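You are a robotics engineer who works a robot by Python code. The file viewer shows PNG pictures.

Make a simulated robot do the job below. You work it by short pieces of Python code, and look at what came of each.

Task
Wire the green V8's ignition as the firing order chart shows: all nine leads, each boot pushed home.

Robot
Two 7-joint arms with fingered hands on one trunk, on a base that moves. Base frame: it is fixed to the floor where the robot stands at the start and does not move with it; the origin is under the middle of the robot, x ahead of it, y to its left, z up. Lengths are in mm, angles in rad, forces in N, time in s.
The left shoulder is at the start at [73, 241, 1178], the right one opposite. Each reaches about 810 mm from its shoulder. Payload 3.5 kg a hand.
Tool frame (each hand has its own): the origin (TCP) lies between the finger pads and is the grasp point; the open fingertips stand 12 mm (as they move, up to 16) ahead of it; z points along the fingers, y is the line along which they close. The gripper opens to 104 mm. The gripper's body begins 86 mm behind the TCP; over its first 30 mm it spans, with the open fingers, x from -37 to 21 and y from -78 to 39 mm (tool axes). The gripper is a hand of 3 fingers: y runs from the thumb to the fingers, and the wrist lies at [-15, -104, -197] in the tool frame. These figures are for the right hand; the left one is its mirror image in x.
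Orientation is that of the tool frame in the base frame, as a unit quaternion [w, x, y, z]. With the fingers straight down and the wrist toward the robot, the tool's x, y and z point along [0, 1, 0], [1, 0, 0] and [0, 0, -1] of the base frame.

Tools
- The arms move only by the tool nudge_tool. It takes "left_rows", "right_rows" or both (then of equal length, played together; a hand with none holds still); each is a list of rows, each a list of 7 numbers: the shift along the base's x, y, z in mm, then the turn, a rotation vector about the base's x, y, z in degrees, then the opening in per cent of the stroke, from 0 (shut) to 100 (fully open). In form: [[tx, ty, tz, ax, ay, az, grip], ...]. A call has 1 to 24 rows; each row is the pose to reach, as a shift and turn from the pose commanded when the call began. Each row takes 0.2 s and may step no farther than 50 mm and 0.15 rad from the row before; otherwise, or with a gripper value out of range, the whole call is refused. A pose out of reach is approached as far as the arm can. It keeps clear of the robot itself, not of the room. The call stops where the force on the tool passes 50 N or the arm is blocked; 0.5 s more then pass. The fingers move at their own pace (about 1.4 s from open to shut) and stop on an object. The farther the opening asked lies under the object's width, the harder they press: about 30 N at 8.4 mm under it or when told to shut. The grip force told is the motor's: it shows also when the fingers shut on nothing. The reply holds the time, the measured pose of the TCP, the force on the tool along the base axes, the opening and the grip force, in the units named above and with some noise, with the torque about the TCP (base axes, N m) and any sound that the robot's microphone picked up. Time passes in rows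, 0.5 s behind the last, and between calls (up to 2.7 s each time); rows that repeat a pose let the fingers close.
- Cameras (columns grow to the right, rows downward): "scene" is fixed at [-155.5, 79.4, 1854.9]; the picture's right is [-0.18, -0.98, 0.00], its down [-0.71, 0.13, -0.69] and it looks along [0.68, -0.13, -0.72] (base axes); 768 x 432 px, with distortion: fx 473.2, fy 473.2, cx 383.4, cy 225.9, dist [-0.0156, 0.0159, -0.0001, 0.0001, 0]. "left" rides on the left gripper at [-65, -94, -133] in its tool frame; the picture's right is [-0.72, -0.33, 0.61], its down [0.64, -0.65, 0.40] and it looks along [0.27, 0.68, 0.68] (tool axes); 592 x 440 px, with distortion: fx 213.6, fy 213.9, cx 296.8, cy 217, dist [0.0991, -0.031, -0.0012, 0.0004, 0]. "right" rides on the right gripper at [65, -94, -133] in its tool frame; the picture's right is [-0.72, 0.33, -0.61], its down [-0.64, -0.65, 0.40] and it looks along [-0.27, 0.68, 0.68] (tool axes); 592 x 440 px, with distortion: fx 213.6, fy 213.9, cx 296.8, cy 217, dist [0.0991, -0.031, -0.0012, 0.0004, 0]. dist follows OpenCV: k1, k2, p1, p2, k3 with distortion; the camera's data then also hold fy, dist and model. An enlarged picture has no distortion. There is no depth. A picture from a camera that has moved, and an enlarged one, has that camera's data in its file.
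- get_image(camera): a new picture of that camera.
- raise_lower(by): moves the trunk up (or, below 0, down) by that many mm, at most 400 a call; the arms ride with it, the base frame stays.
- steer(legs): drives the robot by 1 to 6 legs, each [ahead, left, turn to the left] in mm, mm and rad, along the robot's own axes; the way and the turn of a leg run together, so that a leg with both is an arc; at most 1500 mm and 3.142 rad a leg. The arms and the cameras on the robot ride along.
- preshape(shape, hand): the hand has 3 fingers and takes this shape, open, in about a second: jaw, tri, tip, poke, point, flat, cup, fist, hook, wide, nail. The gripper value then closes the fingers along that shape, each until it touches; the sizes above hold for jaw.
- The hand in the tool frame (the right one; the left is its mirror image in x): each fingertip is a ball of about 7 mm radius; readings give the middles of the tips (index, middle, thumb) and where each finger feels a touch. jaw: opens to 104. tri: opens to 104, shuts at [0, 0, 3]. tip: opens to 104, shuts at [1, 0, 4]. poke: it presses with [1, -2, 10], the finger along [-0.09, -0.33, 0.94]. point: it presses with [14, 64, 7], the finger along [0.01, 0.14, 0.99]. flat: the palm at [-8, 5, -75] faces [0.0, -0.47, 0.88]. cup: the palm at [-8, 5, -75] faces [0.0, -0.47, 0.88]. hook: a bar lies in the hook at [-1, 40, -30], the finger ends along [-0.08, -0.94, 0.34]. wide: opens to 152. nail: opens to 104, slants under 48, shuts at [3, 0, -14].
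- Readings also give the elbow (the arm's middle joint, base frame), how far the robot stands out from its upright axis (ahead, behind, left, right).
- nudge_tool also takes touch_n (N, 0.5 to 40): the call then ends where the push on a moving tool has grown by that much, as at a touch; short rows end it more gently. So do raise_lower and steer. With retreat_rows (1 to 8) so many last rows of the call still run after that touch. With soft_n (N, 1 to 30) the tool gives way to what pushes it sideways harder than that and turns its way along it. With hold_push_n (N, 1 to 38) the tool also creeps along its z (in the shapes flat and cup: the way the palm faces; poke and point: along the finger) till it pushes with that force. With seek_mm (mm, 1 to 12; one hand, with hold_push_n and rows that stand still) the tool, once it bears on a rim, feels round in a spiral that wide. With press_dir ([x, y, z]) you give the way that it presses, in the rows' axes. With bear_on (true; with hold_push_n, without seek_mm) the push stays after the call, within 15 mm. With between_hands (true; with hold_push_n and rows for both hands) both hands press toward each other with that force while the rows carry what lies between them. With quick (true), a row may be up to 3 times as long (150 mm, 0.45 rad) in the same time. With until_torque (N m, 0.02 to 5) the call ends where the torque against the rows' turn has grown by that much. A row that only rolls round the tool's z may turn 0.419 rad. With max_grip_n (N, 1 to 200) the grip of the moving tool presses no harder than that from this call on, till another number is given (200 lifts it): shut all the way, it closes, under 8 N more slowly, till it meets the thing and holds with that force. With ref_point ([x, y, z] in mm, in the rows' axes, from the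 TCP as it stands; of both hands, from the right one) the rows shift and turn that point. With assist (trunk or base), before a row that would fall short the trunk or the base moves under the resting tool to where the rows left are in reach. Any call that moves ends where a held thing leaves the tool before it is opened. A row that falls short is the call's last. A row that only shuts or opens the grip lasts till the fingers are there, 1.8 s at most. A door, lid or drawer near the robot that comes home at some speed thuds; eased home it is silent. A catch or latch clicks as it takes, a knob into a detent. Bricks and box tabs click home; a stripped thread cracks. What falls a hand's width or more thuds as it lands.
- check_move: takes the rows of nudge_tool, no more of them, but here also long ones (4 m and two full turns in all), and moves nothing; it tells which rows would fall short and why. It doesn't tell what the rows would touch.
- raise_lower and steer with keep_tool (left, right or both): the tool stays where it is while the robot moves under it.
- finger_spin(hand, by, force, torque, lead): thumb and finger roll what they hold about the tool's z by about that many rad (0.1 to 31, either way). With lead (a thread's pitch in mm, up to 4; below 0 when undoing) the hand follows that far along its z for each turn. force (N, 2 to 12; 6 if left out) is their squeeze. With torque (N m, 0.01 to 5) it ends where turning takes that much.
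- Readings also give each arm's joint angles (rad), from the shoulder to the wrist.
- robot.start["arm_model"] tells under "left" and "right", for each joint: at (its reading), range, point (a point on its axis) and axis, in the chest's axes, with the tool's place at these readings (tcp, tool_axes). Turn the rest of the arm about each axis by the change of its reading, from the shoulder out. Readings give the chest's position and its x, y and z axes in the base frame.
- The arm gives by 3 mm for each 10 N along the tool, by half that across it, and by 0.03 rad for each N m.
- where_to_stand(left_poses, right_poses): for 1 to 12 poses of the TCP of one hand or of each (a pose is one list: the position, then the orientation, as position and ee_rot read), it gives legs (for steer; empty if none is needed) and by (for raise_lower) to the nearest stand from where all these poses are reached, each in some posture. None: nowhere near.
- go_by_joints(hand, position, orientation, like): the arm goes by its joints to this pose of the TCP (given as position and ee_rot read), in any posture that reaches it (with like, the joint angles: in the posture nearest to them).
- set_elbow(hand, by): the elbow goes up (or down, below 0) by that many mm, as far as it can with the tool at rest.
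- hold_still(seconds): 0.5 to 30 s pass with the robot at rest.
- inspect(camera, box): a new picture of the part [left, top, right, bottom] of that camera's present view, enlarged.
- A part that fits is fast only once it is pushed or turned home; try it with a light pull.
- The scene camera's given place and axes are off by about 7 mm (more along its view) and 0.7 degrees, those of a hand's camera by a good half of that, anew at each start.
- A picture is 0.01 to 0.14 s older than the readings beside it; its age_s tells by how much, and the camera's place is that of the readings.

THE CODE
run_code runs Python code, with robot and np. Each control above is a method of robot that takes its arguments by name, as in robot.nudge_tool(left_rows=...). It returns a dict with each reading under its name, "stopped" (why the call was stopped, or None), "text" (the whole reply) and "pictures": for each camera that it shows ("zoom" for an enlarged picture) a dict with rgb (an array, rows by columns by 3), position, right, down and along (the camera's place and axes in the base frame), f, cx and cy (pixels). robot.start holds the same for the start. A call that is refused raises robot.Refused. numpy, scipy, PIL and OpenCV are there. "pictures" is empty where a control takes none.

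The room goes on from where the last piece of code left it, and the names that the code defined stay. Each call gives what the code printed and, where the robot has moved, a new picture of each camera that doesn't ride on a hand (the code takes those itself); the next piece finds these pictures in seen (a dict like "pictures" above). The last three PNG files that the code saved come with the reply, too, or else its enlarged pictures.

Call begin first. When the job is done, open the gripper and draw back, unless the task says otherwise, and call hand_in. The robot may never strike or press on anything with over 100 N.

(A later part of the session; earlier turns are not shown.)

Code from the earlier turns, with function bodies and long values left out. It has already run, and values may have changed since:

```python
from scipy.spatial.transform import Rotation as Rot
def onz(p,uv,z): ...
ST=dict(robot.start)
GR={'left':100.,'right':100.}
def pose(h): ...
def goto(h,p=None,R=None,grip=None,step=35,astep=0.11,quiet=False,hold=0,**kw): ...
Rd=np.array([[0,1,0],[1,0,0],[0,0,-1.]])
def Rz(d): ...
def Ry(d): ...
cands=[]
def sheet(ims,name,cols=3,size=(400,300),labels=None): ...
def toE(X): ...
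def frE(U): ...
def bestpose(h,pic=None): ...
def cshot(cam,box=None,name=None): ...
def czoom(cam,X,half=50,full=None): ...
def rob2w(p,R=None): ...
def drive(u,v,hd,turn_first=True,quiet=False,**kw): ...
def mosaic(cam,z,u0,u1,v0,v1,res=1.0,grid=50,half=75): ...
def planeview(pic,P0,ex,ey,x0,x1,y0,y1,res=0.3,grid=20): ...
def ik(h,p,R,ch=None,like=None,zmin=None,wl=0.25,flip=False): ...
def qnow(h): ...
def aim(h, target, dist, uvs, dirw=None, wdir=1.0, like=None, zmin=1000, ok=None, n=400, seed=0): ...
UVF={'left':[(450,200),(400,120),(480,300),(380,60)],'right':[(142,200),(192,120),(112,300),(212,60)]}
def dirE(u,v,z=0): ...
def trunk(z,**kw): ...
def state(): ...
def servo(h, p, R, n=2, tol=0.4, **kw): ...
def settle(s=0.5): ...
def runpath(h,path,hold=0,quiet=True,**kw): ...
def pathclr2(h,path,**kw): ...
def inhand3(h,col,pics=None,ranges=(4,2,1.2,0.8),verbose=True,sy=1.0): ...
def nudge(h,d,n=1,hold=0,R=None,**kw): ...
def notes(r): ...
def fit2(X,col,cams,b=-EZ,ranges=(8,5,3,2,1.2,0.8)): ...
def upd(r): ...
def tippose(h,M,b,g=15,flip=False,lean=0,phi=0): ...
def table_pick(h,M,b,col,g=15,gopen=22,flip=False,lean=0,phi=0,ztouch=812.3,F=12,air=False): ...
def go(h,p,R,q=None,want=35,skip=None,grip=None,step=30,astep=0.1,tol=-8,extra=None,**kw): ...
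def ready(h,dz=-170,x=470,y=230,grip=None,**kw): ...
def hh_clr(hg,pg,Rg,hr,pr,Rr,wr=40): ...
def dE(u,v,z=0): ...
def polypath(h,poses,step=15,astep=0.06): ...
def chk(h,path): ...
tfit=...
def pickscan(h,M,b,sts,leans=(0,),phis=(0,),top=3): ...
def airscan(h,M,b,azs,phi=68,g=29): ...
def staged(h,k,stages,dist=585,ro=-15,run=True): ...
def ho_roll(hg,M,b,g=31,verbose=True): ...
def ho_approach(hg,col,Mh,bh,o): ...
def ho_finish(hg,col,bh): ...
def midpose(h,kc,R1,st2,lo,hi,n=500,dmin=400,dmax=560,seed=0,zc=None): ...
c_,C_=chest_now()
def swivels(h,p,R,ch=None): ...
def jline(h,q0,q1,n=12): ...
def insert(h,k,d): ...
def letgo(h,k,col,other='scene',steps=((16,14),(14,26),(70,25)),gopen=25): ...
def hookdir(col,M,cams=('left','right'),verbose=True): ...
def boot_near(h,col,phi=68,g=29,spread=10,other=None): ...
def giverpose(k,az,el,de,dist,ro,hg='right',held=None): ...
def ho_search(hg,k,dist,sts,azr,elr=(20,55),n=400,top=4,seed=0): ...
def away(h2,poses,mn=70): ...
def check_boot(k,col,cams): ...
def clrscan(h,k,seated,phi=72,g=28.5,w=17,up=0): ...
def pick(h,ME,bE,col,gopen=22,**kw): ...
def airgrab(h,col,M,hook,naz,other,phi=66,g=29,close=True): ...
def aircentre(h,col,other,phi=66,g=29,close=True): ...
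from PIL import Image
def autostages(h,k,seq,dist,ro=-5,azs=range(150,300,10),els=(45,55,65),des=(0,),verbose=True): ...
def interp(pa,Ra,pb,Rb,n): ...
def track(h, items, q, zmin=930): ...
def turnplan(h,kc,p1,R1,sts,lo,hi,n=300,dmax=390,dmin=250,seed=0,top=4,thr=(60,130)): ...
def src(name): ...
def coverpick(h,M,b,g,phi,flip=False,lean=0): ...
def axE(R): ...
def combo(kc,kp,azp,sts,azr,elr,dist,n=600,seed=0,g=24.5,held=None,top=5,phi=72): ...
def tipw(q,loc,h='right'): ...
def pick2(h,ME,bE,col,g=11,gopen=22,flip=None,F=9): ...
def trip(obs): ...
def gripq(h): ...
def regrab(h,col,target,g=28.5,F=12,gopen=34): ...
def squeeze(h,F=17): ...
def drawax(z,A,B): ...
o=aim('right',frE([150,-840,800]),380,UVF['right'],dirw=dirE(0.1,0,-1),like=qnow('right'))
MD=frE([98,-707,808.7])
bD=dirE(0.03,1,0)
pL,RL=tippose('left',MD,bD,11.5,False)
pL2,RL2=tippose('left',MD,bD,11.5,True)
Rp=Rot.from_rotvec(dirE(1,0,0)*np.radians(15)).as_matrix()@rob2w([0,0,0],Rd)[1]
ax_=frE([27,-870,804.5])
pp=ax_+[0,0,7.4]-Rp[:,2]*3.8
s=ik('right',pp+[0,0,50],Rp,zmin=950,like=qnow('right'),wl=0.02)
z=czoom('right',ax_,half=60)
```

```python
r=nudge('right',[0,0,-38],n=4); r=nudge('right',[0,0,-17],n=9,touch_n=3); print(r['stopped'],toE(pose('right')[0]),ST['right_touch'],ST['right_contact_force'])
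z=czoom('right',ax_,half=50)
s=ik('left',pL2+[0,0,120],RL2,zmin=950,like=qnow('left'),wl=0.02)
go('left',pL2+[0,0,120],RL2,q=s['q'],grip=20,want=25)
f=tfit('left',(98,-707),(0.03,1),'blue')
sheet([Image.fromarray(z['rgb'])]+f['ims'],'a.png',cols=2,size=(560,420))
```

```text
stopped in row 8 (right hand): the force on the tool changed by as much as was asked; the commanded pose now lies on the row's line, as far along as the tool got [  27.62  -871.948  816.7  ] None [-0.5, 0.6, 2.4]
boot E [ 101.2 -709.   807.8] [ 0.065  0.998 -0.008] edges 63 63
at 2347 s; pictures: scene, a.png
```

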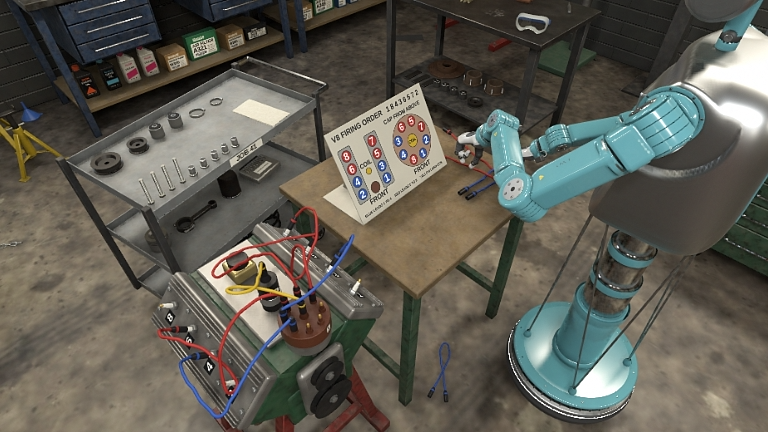

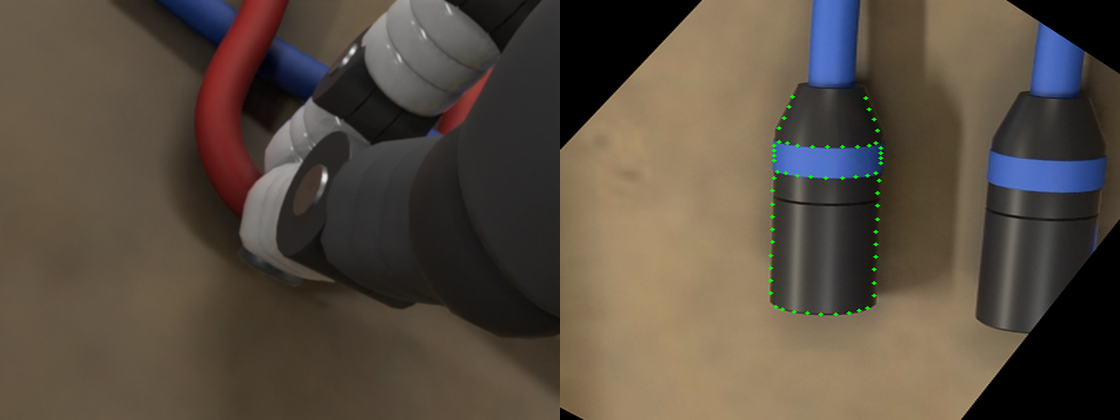

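```python
f=tfit('left',(68,-708),(0.08,1),'blue')
p,R=tippose('left',f['M'],f['b'],12,True); pr,Rr=bestpose('right'); print('hh',hh_clr('right',pr,Rr,'left',p,R,20))
goto('left',p+[0,0,60],R,quiet=True,step=20)
mE=toE(f['M']); f=tfit('left',mE[:2],((toE(f['M']+100*f['b'])-mE)/100)[:2],'blue')
ok=table_pick('left',f['M'],f['b'],'blue',g=12,gopen=20,flip=True,F=10); print(ok)
if ok:
    r=nudge('left',[0,0,-15],n=2)
    r=nudge('left',dE(8,90,0),n=12); print(r['left_grip_width'],ST['left_contact_force'],notes(r))
z=czoom('scene',frE([130,-830,805]),half=60); Image.fromarray(z['rgb']).save('a.png')
```

```text
boot E [  68.4 -707.9  807.8] [ 0.09   0.996 -0.01 ] edges 60 63
hh 30.914479903244953
boot E [  67.9 -707.9  807.8] [ 0.089  0.996 -0.007] edges 62 63
  down at z 813.9 lat [-0.4 -0. ] touch [[-3.2, 20.8, 11.0], None, None]
  w 9.8 9.9 [[-3.1, 10.1, 5.7], None, [0.0, -7.5, 2.3]]
  lifted w 9.7 10.4 [[-1.3, 8.5, 4.9], None, [-0.3, -7.1, 1.7]] []
True
9.5 [2.1, -0.7, -0.9] []
at 2361 s; pictures: scene, a.png
```

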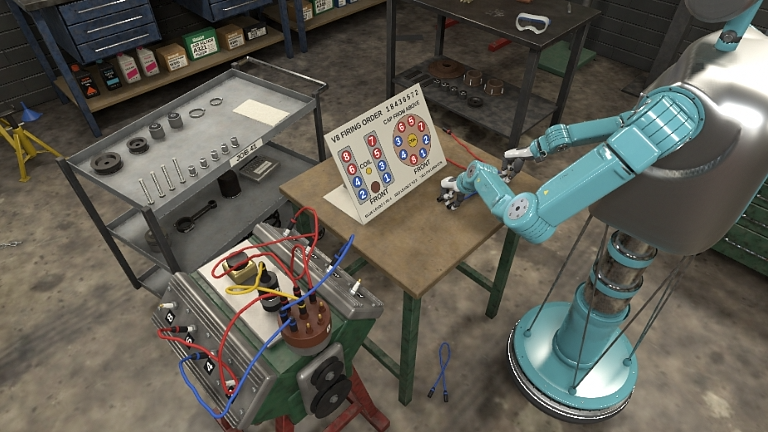

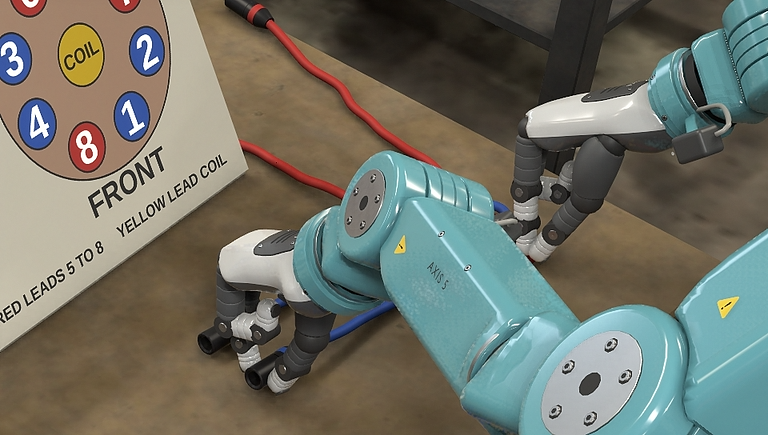

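```python
z=czoom('right',frE([65,-865,805]),half=90); z2=czoom('left',frE([70,-760,805]),half=130)
sheet([Image.fromarray(z['rgb']),Image.fromarray(z2['rgb'])],'a.png',cols=2,size=(760,560)); settle(1); state()
```

```text
t 2362 stance [-418. -856.    1.] chest z 1342.2
  L E [  75.1 -630.9  822.6] F [-1.1, -1.0, -0.9] w 9.5 gf 9.9 q [ 0.5   0.57 -0.92  1.41  0.27 -0.81  0.76]
  R E [  26.9 -871.8  816.5] F [-0.3, 0.6, 0.9] w 0.0 gf 4.6 q [ 0.42  0.25 -1.01  1.42 -0.02 -0.88  1.18]
at 2362 s; pictures: scene, a.png
```

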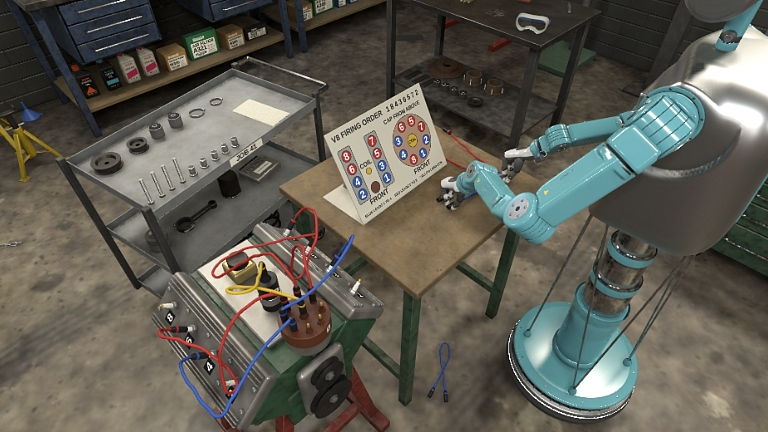

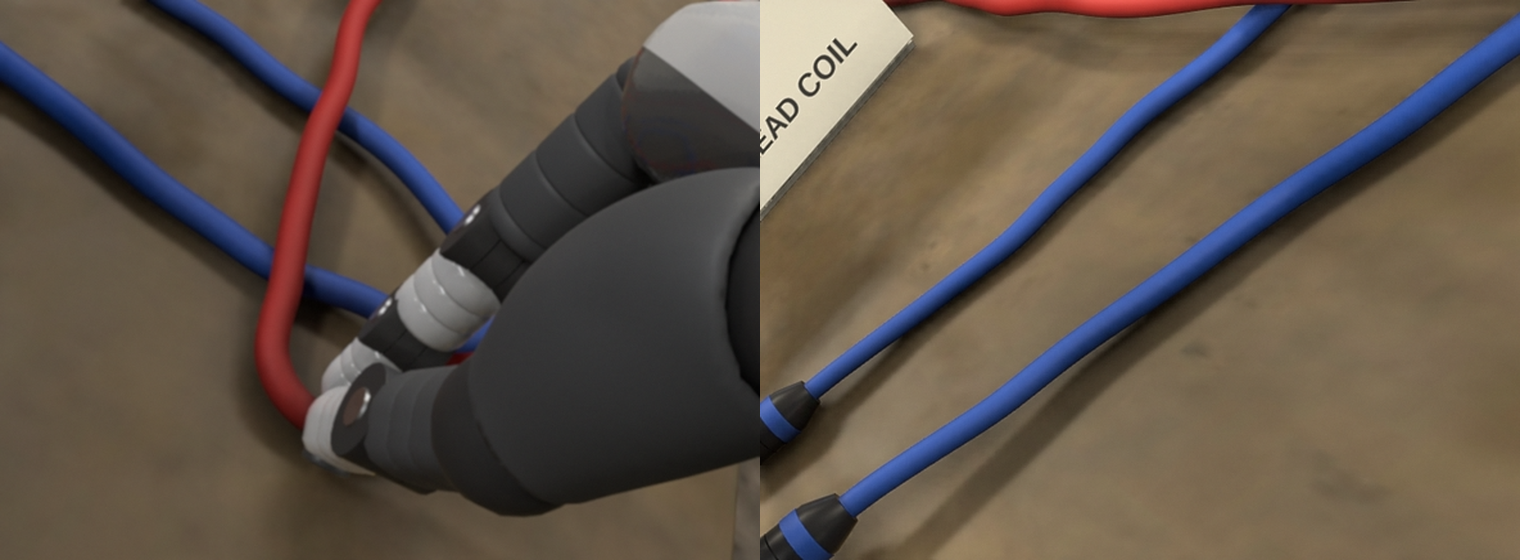

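```python
r=nudge('left',dE(5,130,0),n=16,touch_n=4); print(r['stopped'],r['left_grip_width'],ST['left_contact_force'],notes(r))
z=czoom('right',frE([65,-830,805]),half=110); z2=czoom('scene',frE([130,-760,805]),half=70)
sheet([Image.fromarray(z['rgb']),Image.fromarray(z2['rgb'])],'a.png',cols=2,size=(760,520)); state()
```

```text
None 9.5 [0.3, -0.1, -0.9] []
t 2368 stance [-418. -856.    1.] chest z 1341.7
  L E [  80.9 -498.7  821. ] F [0.3, -0.1, -0.9] w 9.5 gf 9.6 q [ 0.56  0.8  -0.97  1.26  0.64 -0.54  0.5 ]
  R E [  27.  -871.8  816.3] F [-0.4, 0.2, 0.4] w 0.0 gf 5.2 q [ 0.42  0.26 -1.01  1.42 -0.02 -0.88  1.18]
at 2368 s; pictures: scene, a.png
```

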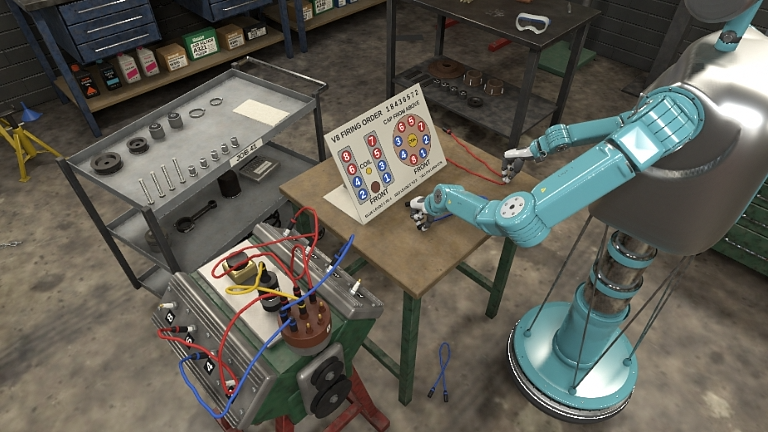

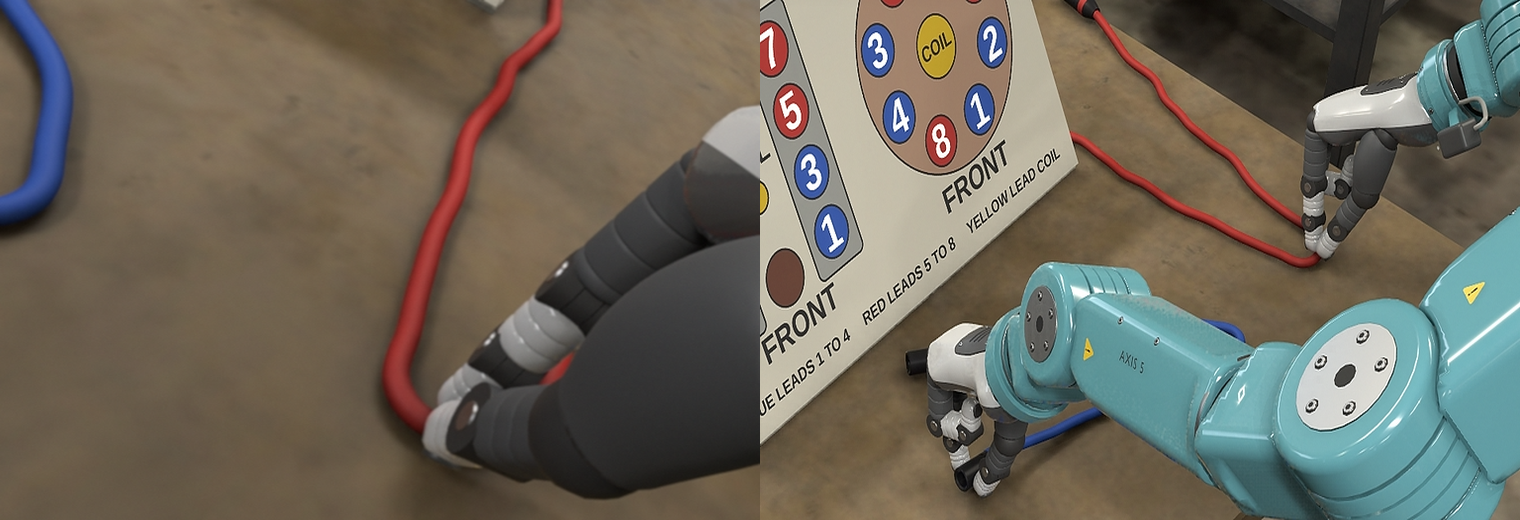

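```python
r=nudge('left',[0,0,-10],n=5,touch_n=2); goto('left',grip=22,quiet=True,hold=1)
nudge('left',[0,0,140],n=5)
nudge('right',[0,0,30],n=3); nudge('right',[0,0,120],n=4); goto('right',grip=22,quiet=True)
ready('left',dz=-150,x=420,y=280,grip=46); ready('right',dz=-150,x=430,y=220,grip=22)
upd(robot.preshape(shape='tri',hand='left')); GR['left']=100; goto('left',grip=46,quiet=True)
drive(-500,-1200,20,turn_first=False)
drive(-200,-1450,60,turn_first=False)
state()
a=cshot('right'); b=cshot('left'); Image.fromarray(np.hstack([b['rgb'],a['rgb']])).save('a.png')
```

```text
stance [ -500.642 -1199.473    20.286] stop None t 2387.3 []
stance [ -196.157 -1451.204    60.336] stop None t 2391.7 []
t 2392 stance [ -196. -1451.    60.] chest z 1339.7
  L E [-225.4 -951.6 1191.5] F [0.3, -0.1, -0.3] w 47.6 gf 0.0 q [ 0.78  1.48 -0.63  2.35  1.19 -0.87  0.52]
  R E [  210.1 -1192.1  1192.2] F [0.5, 0.5, 1.4] w 21.2 gf 0.1 q [ 0.68  1.1  -0.42  2.39  1.   -1.25  0.57]
at 2392 s; pictures: scene, a.png
```

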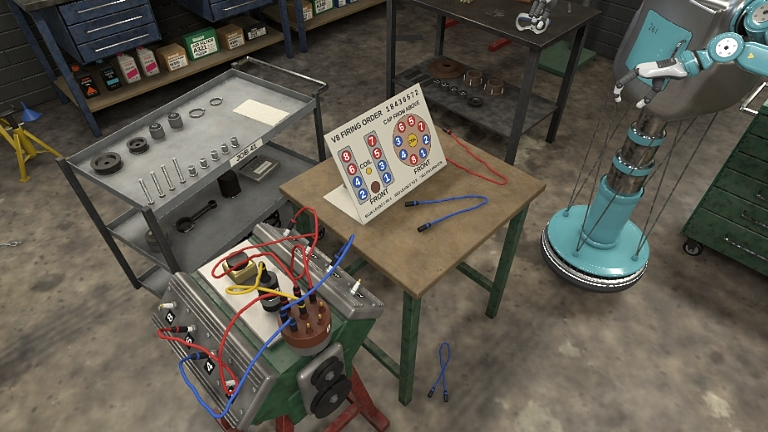

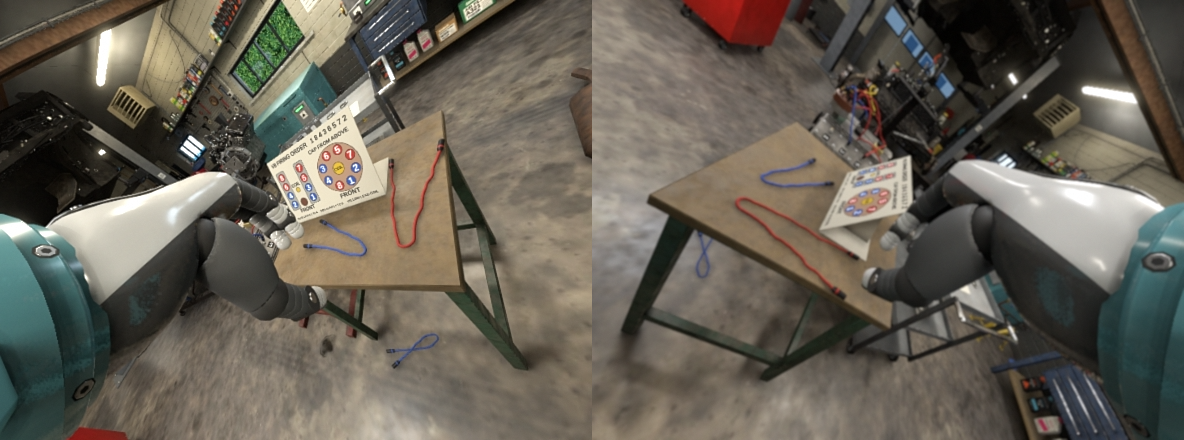

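```python
s=cshot('scene')
for px in ((541,46),(600,13),(466,1),(532,20)): print(px,np.round(toE(onz(s,px,850))))
print('leg foot',np.round(toE(onz(s,(510,172),0))),np.round(toE(onz(s,(549,146),0))))
Xg=frE([1300,-1800,850])
o=aim('right',Xg,1150,UVF['right'],like=qnow('right'),zmin=1200); print(o[0],toE(o[1]))
pt,Rt=pose('right')
p,R=rob2w([330,-330,1480],Rz(-110)@Ry(-50)@Rd)
cands=[]
for a_ in range(-130,-40,10):
    for b_ in (-20,-35,-50):
        p,R=rob2w([380,-400,1420],Rz(a_)@Ry(b_)@Rd); s_=ik('right',p,R,like=qnow('right'),wl=0.03,zmin=1100)
        if s_ is None: continue
        cam=p+R@np.array([65,-94,-133]); al=R@np.array([-0.27,0.68,0.68]); rt=R@np.array([-0.72,0.33,-0.61]); dn=R@np.array([-0.64,-0.65,0.4])
        dv=Xg-cam; uv=np.array([dv@rt,dv@dn])/(dv@al)*213+[297,217]
        if dv@al>0: cands.append((np.linalg.norm(uv-[170,170])/300-s_['score'],a_,b_,p,R,s_['q'],uv))
cands.sort(key=lambda x:x[0]); c_=cands[0]; print(c_[:3],c_[6])
go('right',c_[3],c_[4],q=c_[5])
a=cshot('right'); z=czoom('right',Xg,half=70)
sheet([Image.fromarray(a['rgb']),Image.fromarray(z['rgb'])],'a.png',cols=2,size=(800,600))
```

```text
(541, 46) [  467. -1778.   850.]
(600, 13) [  460. -2350.   850.]
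(466, 1) [ 1077. -1979.   850.]
(532, 20) [  667. -2013.   850.]
leg foot [  519. -1872.     0.] [  494. -2282.     0.]
Traceback (most recent call last):
  File "code396", line 5, in <module>
    o=aim('right',Xg,1150,UVF['right'],like=qnow('right'),zmin=1200); print(o[0],toE(o[1]))
  File "code26", line 69, in aim
    R0=Rot.align_vectors([dv],[vt])[0].as_matrix(); R=rod(dv,rng.uniform(-np.pi,np.pi))@R0
       ~~~~~~~~~~~~~~~~~^^^^^^^^^^^
ValueError: Found zero norm quaternions in `quat`.
at 2392 s; pictures: none, as the robot has not moved
```

```python
def lookfrom(h,Xg,prs,yaws,pitches=(-10,-25,-40,-55),uv0=None):
    cands=[]; sg=1 if h=='right' else -1; uv0=uv0 or ((170,170) if h=='right' else (420,170))
    for pr_ in prs:
        for a_ in yaws:
            for b_ in pitches:
                p,R=rob2w(pr_,Rz(a_)@Ry(b_)@Rd); s_=ik(h,p,R,like=qnow(h),wl=0.03,zmin=min(pr_[2]-50,1100))
                if s_ is None: continue
                cam=p+R@np.array([65*sg,-94,-133]); al=R@np.array([-0.27*sg,0.68,0.68]); rt=R@np.array([-0.72,0.33*sg,-0.61*sg]); dn=R@np.array([-0.64*sg,-0.65,0.4])
                dv=Xg-cam; uv=np.array([dv@rt,dv@dn])/(dv@al)*213+[297,217]
                if dv@al>0: cands.append((np.linalg.norm(uv-uv0)/300-s_['score'],a_,b_,p,R,s_['q'],uv))
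    cands.sort(key=lambda x:x[0]); c_=cands[0]; print(np.round(c_[:3],2),np.round(c_[6]),np.round(toE(c_[3])))
    return go(h,c_[3],c_[4],q=c_[5])
Xg=frE([800,-2100,850])
lookfrom('right',Xg,[[300,-480,1350],[380,-420,1420],[200,-560,1350]],range(-150,-30,10))
a=cshot('right'); z=czoom('right',Xg,half=85)
sheet([Image.fromarray(a['rgb']),Image.fromarray(z['rgb'])],'a.png',cols=2,size=(800,600))
```

```text
[  -0.21 -140.    -25.  ] [153. 191.] [  389. -1555.  1350.]
at 2400 s; pictures: scene, a.png
```

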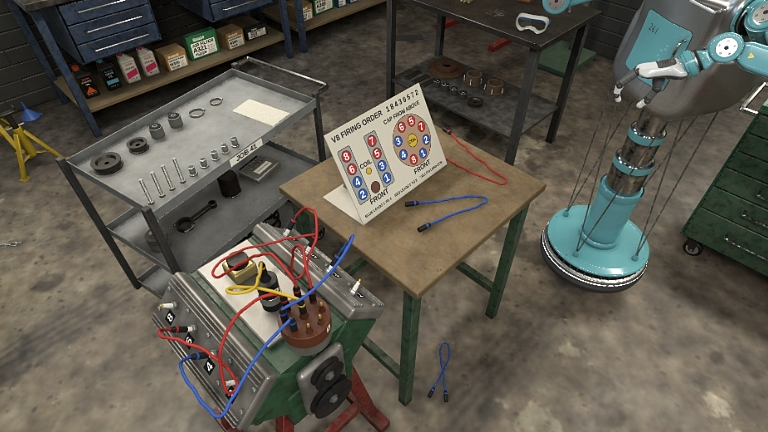

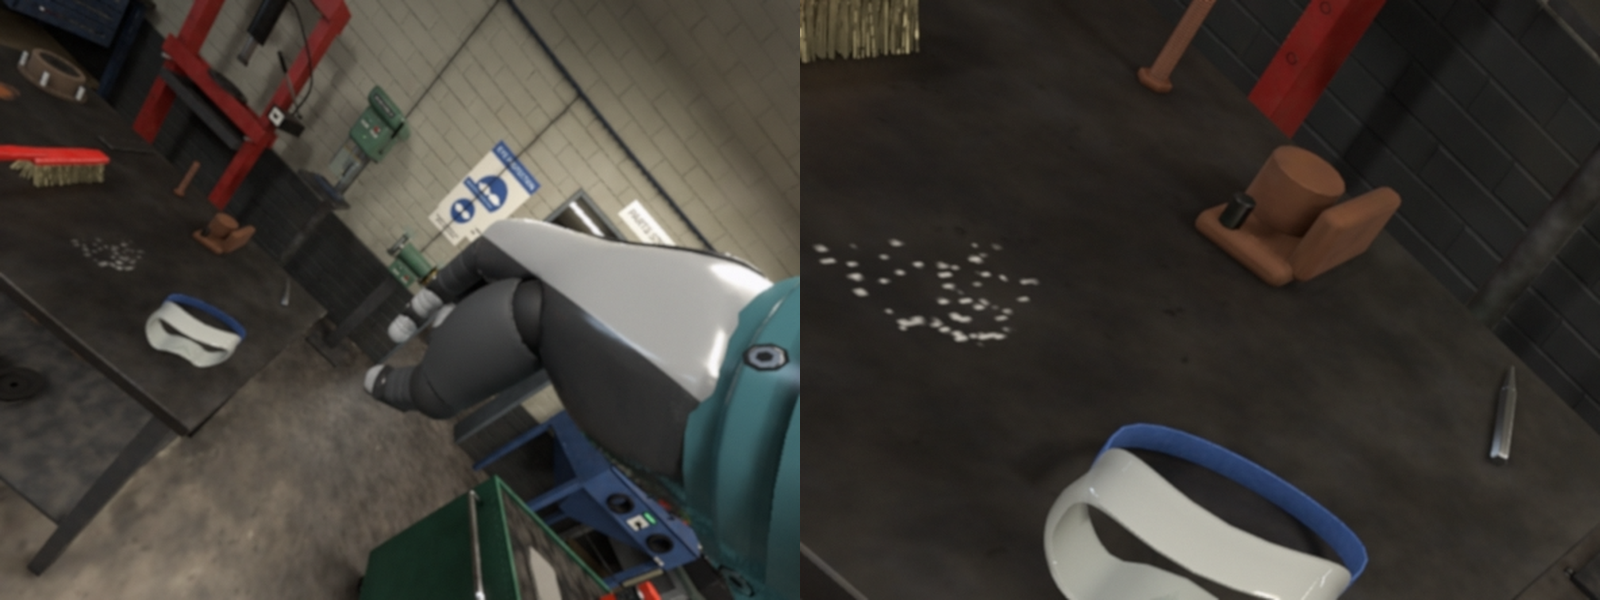

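```python
Xg=frE([1250,-2050,850])
lookfrom('right',Xg,[[300,-480,1450],[380,-420,1480],[200,-560,1450]],range(-150,-30,10))
a=cshot('right'); z=czoom('right',Xg,half=70)
sheet([Image.fromarray(a['rgb']),Image.fromarray(z['rgb'])],'a.png',cols=2,size=(800,600))
mosaic('right',860,400,1900,-2500,-1600,res=1.3,grid=100,half=50).save('b.png')
```

```text
[  -0.36 -110.    -25.  ] [180. 181.] [  390. -1553.  1450.]
at 2401 s; pictures: scene, a.png, b.png
```

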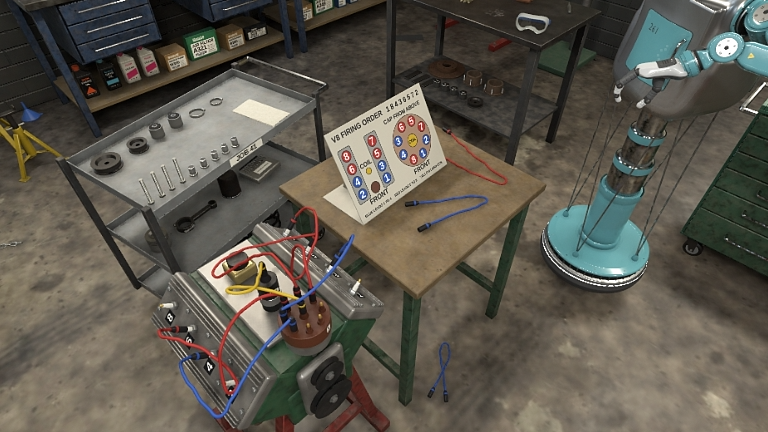

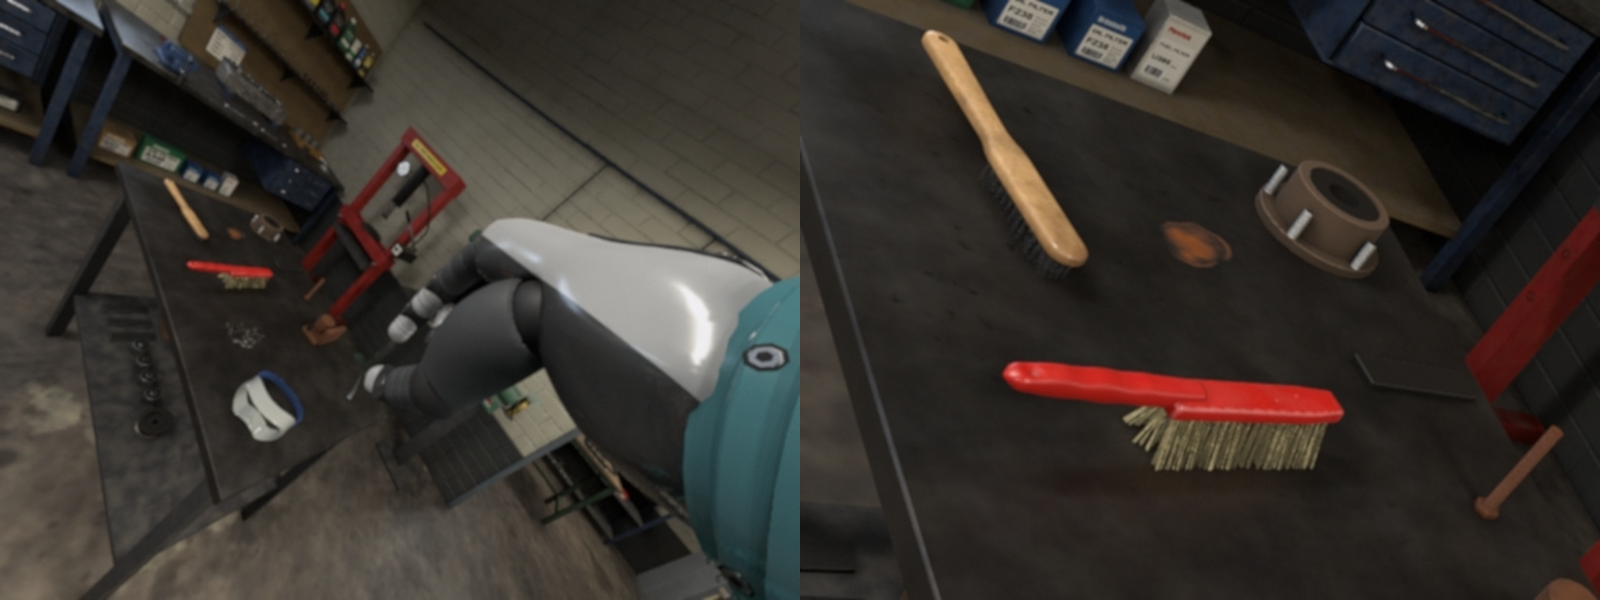

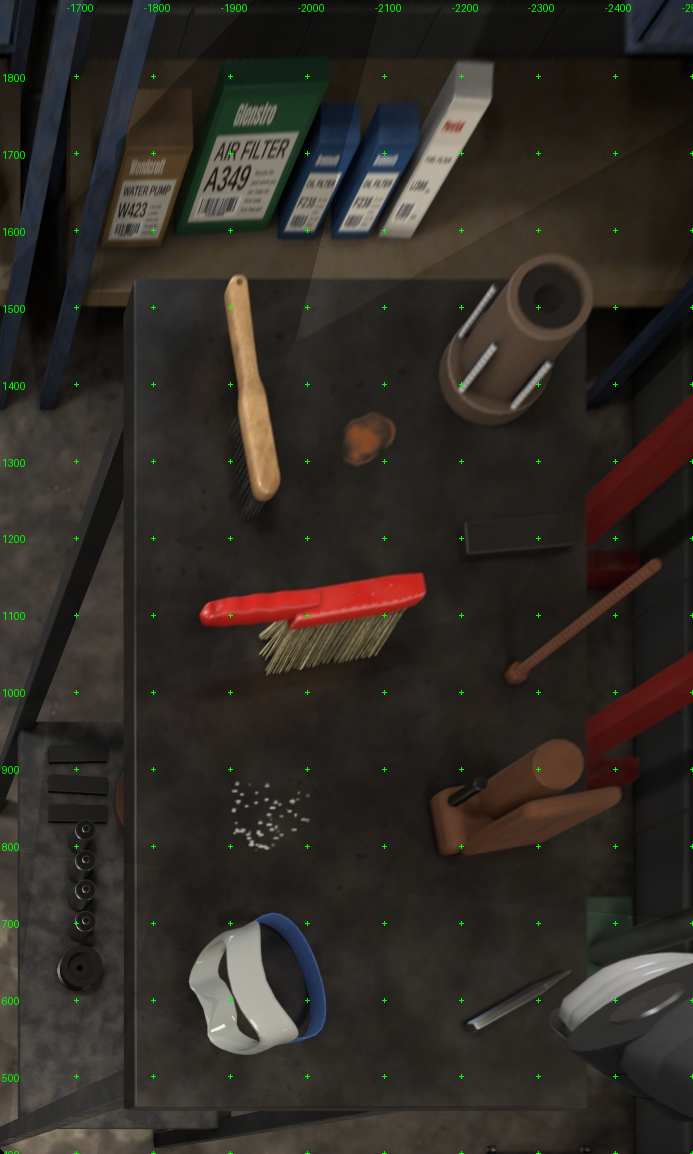

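```python
ready('right',dz=-150,x=430,y=220,grip=22)
MR=frE([388,-966,808.7]); bR=dirE(0.98,-0.18,0)
sts=[(u,v,hd,z) for u in (100,180,260,340) for v in (-1300,-1360,-1420) for hd in (60,75,90,105) for z in (1260,1340)]
pickscan('right',MR,bR,sts,top=8)
```

```text
right (0.45, True, 0, 0, (100, -1300, 75, 1340), 104, 176, [0.4, 0.7, -1.2, 1.7, 0.0, -1.0, 1.2], [0.2, 1.0, 0.0])
right (0.45, True, 0, 0, (100, -1360, 75, 1260), 104, 176, [0.6, 0.7, -1.2, 1.9, 0.2, -1.2, 1.1], [0.2, 1.0, 0.0])
right (0.45, True, 0, 0, (100, -1360, 90, 1340), 104, 176, [0.1, 0.7, -0.7, 1.7, -0.0, -1.0, 1.1], [0.2, 1.0, 0.0])
right (0.45, True, 0, 0, (100, -1420, 90, 1260), 104, 176, [0.2, 0.7, -0.6, 1.9, 0.2, -1.2, 0.9], [0.2, 1.0, 0.0])
right (0.45, True, 0, 0, (100, -1420, 90, 1340), 104, 176, [0.4, 0.7, -0.9, 1.5, 0.1, -0.9, 1.2], [0.2, 1.0, 0.0])
right (0.45, True, 0, 0, (100, -1420, 105, 1340), 104, 176, [-0.1, 0.7, -0.3, 1.7, 0.0, -0.9, 1.1], [0.2, 1.0, 0.0])
right (0.45, True, 0, 0, (180, -1360, 90, 1340), 104, 176, [0.4, 0.6, -1.1, 1.7, -0.1, -1.1, 1.4], [0.2, 1.0, 0.0])
right (0.45, True, 0, 0, (180, -1420, 105, 1340), 104, 176, [0.1, 0.7, -0.6, 1.7, -0.1, -1.1, 1.3], [0.2, 1.0, 0.0])
at 2407 s; pictures: scene
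```

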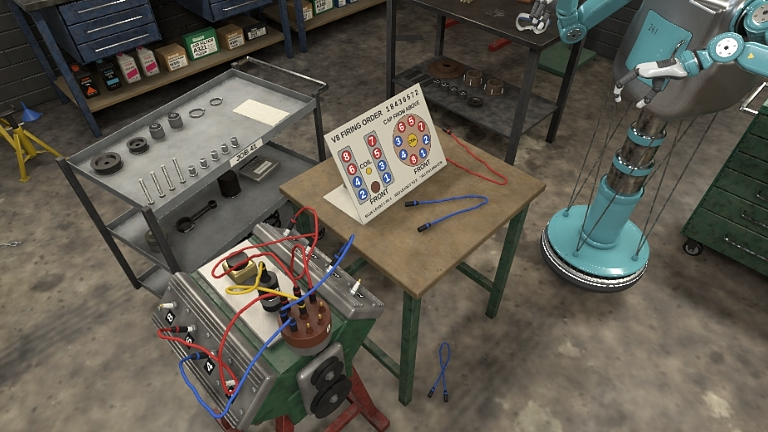

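```python
drive(100,-1385,85,turn_first=False)
p,R=tippose('right',MR,bR,12,True)
s=ik('right',p+[0,0,110],R,zmin=950,like=qnow('right'),wl=0.02); print(s['score'],np.round(s['q'],1))
go('right',p+[0,0,110],R,q=s['q'],grip=22)
f=tfit('right',(388,-966),(0.98,-0.18),'red')
p,R=tippose('right',f['M'],f['b'],12,True); goto('right',p+[0,0,60],R,quiet=True,hold=1)
mE=toE(f['M']); f=tfit('right',mE[:2],((toE(f['M']+100*f['b'])-mE)/100)[:2],'red')
f2=fit2(f['M']-22*f['b'],'red',('right','scene'),b=f['b'])
z=czoom('right',f['M']-22*f['b'],70)
sheet(f['ims']+f2['ims']+[Image.fromarray(z['rgb'])],'a.png',cols=4,size=(420,400))
```

```text
stance [  104.899 -1388.381    85.374] stop None t 2410.7 []
0.4336371216326459 [ 0.3  0.7 -0.6  1.9  0.2 -1.3  0.9]
boot E [ 383.5 -963.5  807.7] [ 0.991 -0.137 -0.011] edges 60 61
boot E [ 383.2 -963.7  807.7] [ 0.991 -0.136 -0.013] edges 60 60
boot at E [ 383.  -964.5  809.1] axis E [ 0.989 -0.148 -0.006] edges 97 112
at 2414 s; pictures: scene, a.png
```

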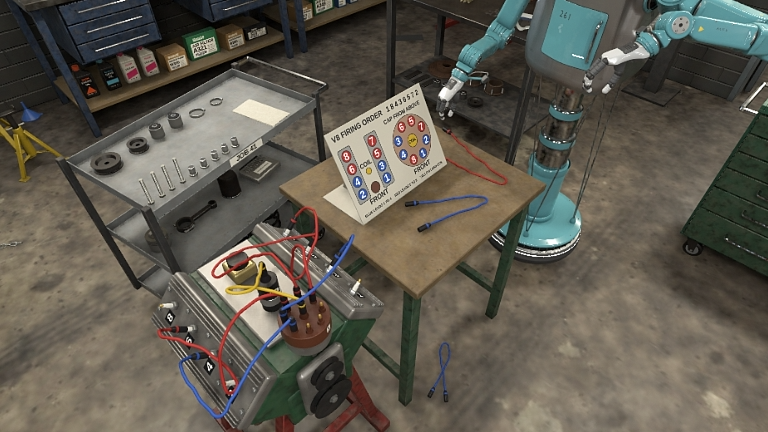

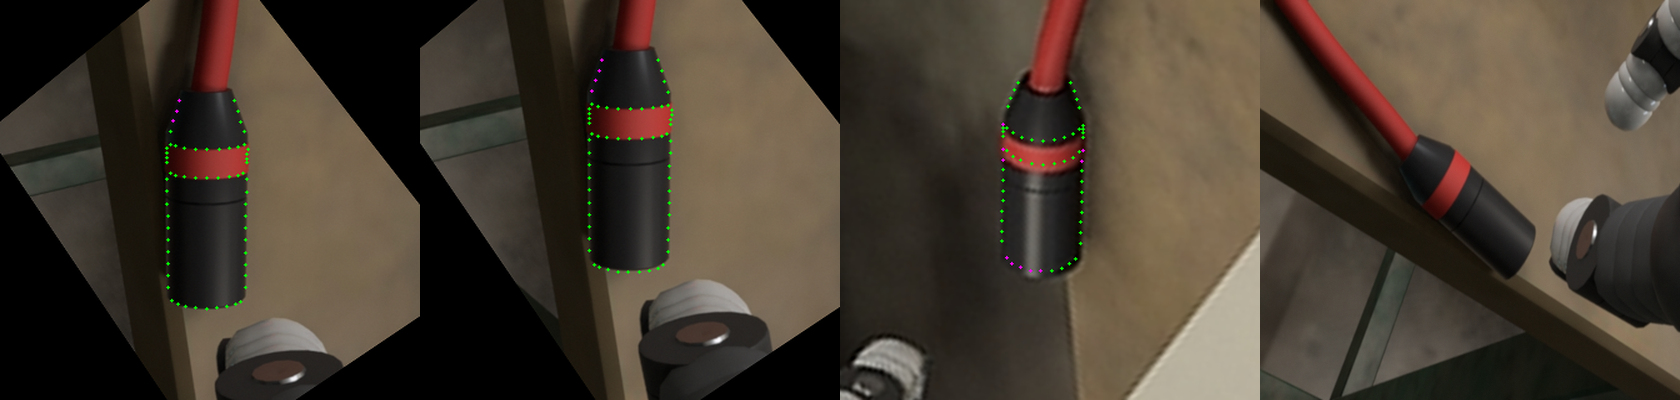

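```python
ok=table_pick('right',f['M'],f['b'],'red',g=12,gopen=22,flip=True,F=9); print(ok)
if ok:
    f=inhand3('right','red',ranges=(8,5,3,2,1.2,0.8))
    r=nudge('right',[0,0,0],hold=1,max_grip_n=8.5)
    p,R=pose('right')
    path=polypath('right',[(frE([360,-945,900]),R),(frE([320,-935,1020]),R),(frE([240,-920,1120]),R)],step=20); print(chk('right',path)[:80],pathclr2('right',path))
    r=runpath('right',path); print(r['right_grip_width'],notes(r),ST['right_touch'])
state()
```

```text
down at z 812.1 lat [-0.8 -0.1] touch [[2.8, 20.0, 12.9], None, None]
  w 12.1 8.9 [[1.8, 8.0, 4.8], None, [0.1, -7.8, 3.6]]
  lifted w 12.1 8.5 [[1.2, 8.3, 3.3], None, [-0.5, -7.3, 2.9]] []
True
  right mouth [-11.9   0.1   4.5] axis [-1.    -0.01  -0.024] held at s=12.2 c [0.3 0.3 4.8] edges 48 49 moved 1.0 mm 2.1 deg
every row is in reach
right fingertips at the last pose, as now bent (base frame (np.float64(40.7120437766378), np.float64(253.32428067401065))
9.8 [] [[1.8, 5.7, 4.2], None, [-0.5, -9.0, 1.9]]
t 2428 stance [  105. -1388.    85.] chest z 1338.9
  L E [-135.5 -949.5 1191.7] F [0.4, 0.0, 0.3] w 47.6 gf 0.0 q [ 0.78  1.48 -0.63  2.35  1.19 -0.87  0.52]
  R E [ 239.8 -920.7 1119.9] F [0.1, 0.0, -0.5] w 9.8 gf 8.2 q [ 0.81  0.22 -0.67  1.99  0.24 -1.96  0.8 ]
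at 2428 s; pictures: scene, 3852_zoom.png
```

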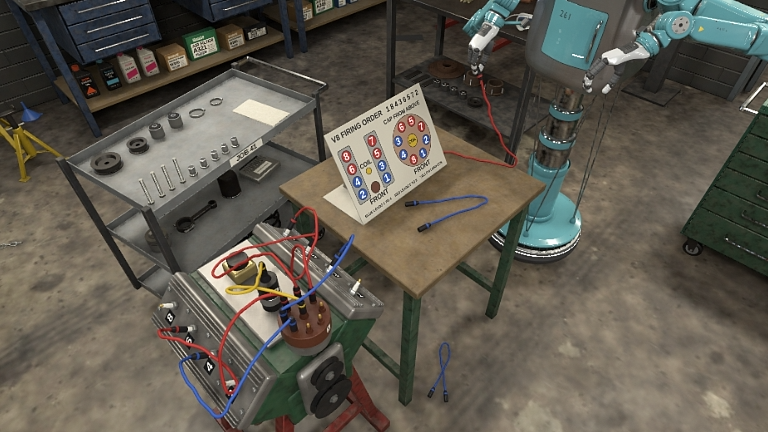

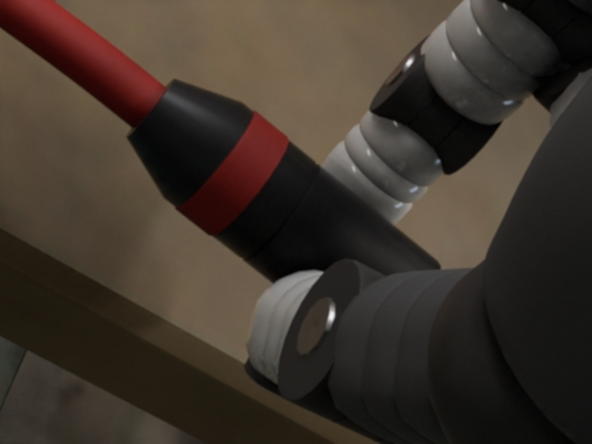

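```python
p,R=pose('right')
Rt_=rob2w([0,0,0],Rz(20)@Ry(-15)@Rd)[1]
path=polypath('right',[(frE([170,-880,1210]),Rt_)],step=20,astep=0.07); r=runpath('right',path); print(r['right_grip_width'],notes(r))
trunk(1465); print(ST['right_grip_width'],toE(pose('right')[0]))
pT,RT=frE([120,-870,1665]),rob2w([0,0,0],Rz(45)@Ry(-15)@Rd)[1]
path=polypath('right',[(pT,RT)],step=22,astep=0.07); c=chk('right',path); print(c[:200],pathclr2('right',path))
if c.startswith('every'):
    r=runpath('right',path); print(r['right_grip_width'],notes(r),ST['right_touch'])
settle(4); state()
a=cshot('left'); b=cshot('right'); Image.fromarray(np.hstack([a['rgb'],b['rgb']])).save('a.png')
```

```text
9.1 []
  * right_touch [[0.8, 7.0, 4.1], None, [0.7, -9.1, 1.7]]
9.1 [ 168.467 -878.658 1336.9  ]
every row is in reach
right fingertips at the last pose, as now bent (base frame): [[1060.0, -519.0, 1663.0], [1091.0, -518.0, 1720.0], [1081.0, -525.0, 1660.0]] (np.float64(355.3472489397985), np.float64(241.48789463367825))
9.1 [] [[0.5, 6.8, 4.3], None, [1.6, -8.4, 1.3]]
t 2442 stance [  105. -1388.    85.] chest z 1465.3
  L E [-134.6 -948.1 1318.3] F [-1.3, 0.1, 0.6] w 47.6 gf 0.0 q [ 0.61  1.37 -0.45  2.3   1.19 -0.96  0.46]
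  R E [ 121.5 -871.2 1665.9] F [0.7, 0.0, -1.0] w 9.1 gf 8.2 q [ 2.03 -0.02 -0.72  0.77  1.23 -1.56  0.05]
at 2442 s; pictures: scene, a.png
```

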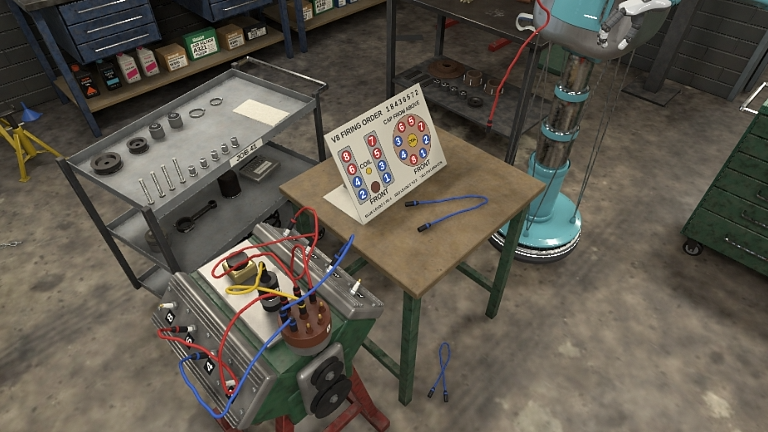

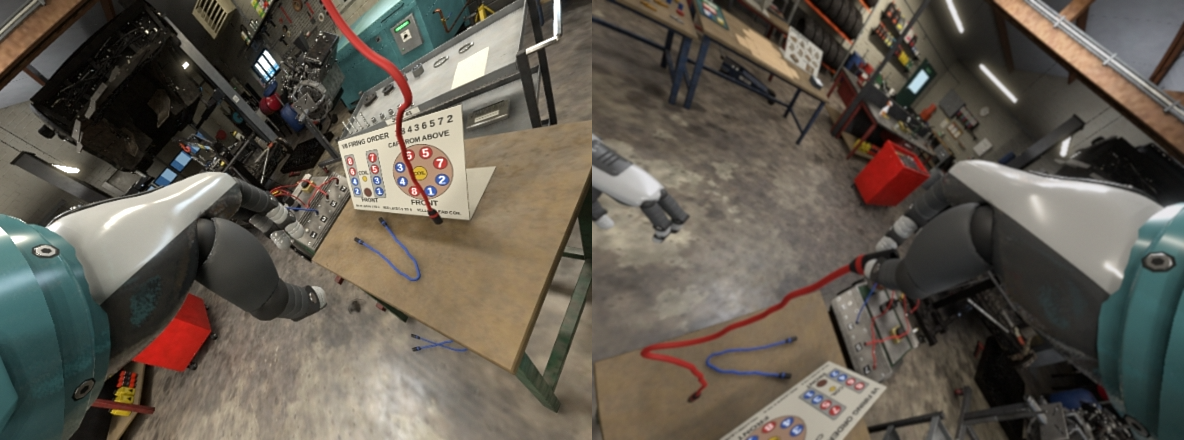

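```python
s=cshot('scene')
Xb=trip([(a,(435,216)),(s,(490,122)),(b,(104,396))]); print(toE(Xb))
f=hookdir('red',Xb-[0,0,31],('left','scene'))
Xk=trip([(a,(408,90)),(b,(52,353)),(s,(549,14))]); print('kink',toE(Xk))
sheet(f['ims'],'a.png',cols=2,size=(400,400))
```

```text
[ 111.636 -841.917 1014.942]
boot at E [ 112.7 -838.7  982.7] axis E [-0.008  0.003 -1.   ] edges 93 111
  hook [(70, 3, -79), (100, 5, -104)] t 
kink [  56.402 -952.921 1330.086]
at 2442 s; pictures: a.png
```

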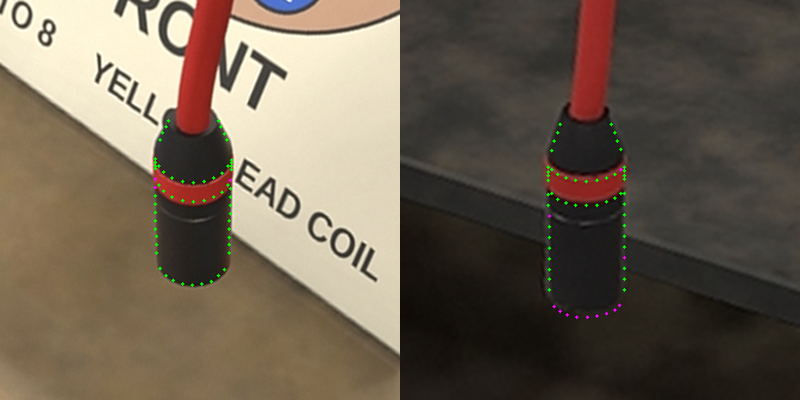

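```python
p,R=pose('right')
for a_ in (-40,-55,-70):
    res=[]
    for dp in ((0,0,0),(0,-40,-20),(40,-40,-30),(60,-20,-40)):
        s_=ik('right',p+dE(*dp),Rz(a_)@R,like=qnow('right'),wl=0.01,zmin=1000)
        res.append(None if s_ is None else (round(float(s_['score']),2),np.round(s_['q'],1).tolist()))
    print(a_,res)
airscan('left',f['M']+dE(30,-30,-20),f['b'],range(130,221,15))
```

```text
-40 [(0.3, [2.3, -0.0, -1.4, 0.8, 1.3, -1.6, 0.8]), (0.39, [2.4, 0.1, -1.5, 1.2, 1.5, -1.5, 1.0]), (0.39, [2.3, 0.2, -1.5, 1.3, 1.4, -1.5, 1.0]), (0.4, [2.3, 0.3, -1.4, 1.3, 1.4, -1.5, 1.0])]
-55 [(0.13, [2.3, -0.2, -1.3, 0.6, 1.1, -1.7, 0.9]), (0.27, [2.5, -0.0, -1.6, 1.0, 1.5, -1.6, 1.2]), (0.36, [2.5, 0.1, -1.7, 1.2, 1.6, -1.6, 1.2]), (0.36, [2.4, 0.2, -1.7, 1.2, 1.5, -1.5, 1.2])]
-70 [None, (0.1, [2.4, -0.2, -1.6, 0.8, 1.4, -1.8, 1.3]), (0.22, [2.6, -0.1, -1.9, 1.0, 1.7, -1.6, 1.3]), (0.27, [2.5, -0.0, -1.9, 1.1, 1.6, -1.6, 1.3])]
130 [ 0.8  0.6 -0. ] (0.42, array([ 0.7,  0.1, -1.2,  1.2,  0.2, -0.9,  0.2])) 0.4 [145. 174.]
145 [ 0.6  0.8 -0. ] (0.39, array([ 0.8,  0. , -1.4,  1.1,  0.1, -1. ,  0.7])) 0.23 [148. 168.]
160 [0.3 0.9 0. ] (0.26, array([ 0.9, -0.1, -1.4,  0.9,  0.1, -1.2,  0.9])) -0.01 [152. 165.]
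175 [0.1 1.  0. ] (0.08, array([ 0.8, -0.3, -1.2,  0.6, -0. , -1.2,  1. ])) None [160. 166.]
190 [-0.2  1.   0. ] None None [169. 150.]
205 [-0.4  0.9  0. ] None None [175. 115.]
220 [-0.6  0.8  0. ] None None [168.  88.]
at 2442 s; pictures: none, as the robot has not moved
```

```python
path=polypath('right',[(p+dE(0,-30,-10),Rz(-42)@R)],step=6,astep=0.04); c=chk('right',path); print(c[:80])
r=runpath('right',path); print(r['right_grip_width'],notes(r),ST['right_touch'])
settle(6)
s=cshot('scene'); a=cshot('left')
f=hookdir('red',f['M']+dE(15,-35,-10),('left','scene'))
sheet(f['ims']+[Image.fromarray(a['rgb'])],'a.png',cols=3,size=(500,400))
airscan('left',f['M'],f['b'],range(115,176,15))
```

```text
every row is in reach
right fingertips at the last pose, as now bent (base frame
10.5 [] [[0.8, 5.8, 3.1], None, [1.0, -8.4, 2.6]]
boot at E [ 134.4 -874.9  965.4] axis E [ 0.128 -0.24  -0.962] edges 48 57
  hook [(70, 41, 121), (100, 36, 126)] t 
115 [0.9 0.4 0. ] (0.43, array([ 0.8,  0.2, -1.2,  1. ,  1. , -0.7, -0.4])) 0.43 [157. 199.]
130 [ 0.8  0.6 -0.1] (0.43, array([ 0.8,  0.1, -1.1,  1.1,  0.6, -0.8,  0. ])) 0.42 [157. 191.]
145 [ 0.6  0.8 -0.1] (0.42, array([ 0.8,  0.1, -1.2,  1. ,  0.5, -1. ,  0.4])) 0.33 [158. 185.]
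160 [ 0.3  0.9 -0.2] (0.34, array([ 1. , -0. , -1.4,  0.9,  0.5, -1.1,  0.7])) 0.1 [163. 183.]
175 [ 0.1  1.  -0.2] (0.16, array([ 0.9, -0.2, -1.2,  0.6,  0.4, -1.2,  0.8])) None [169. 183.]
at 2452 s; pictures: scene, a.png
```

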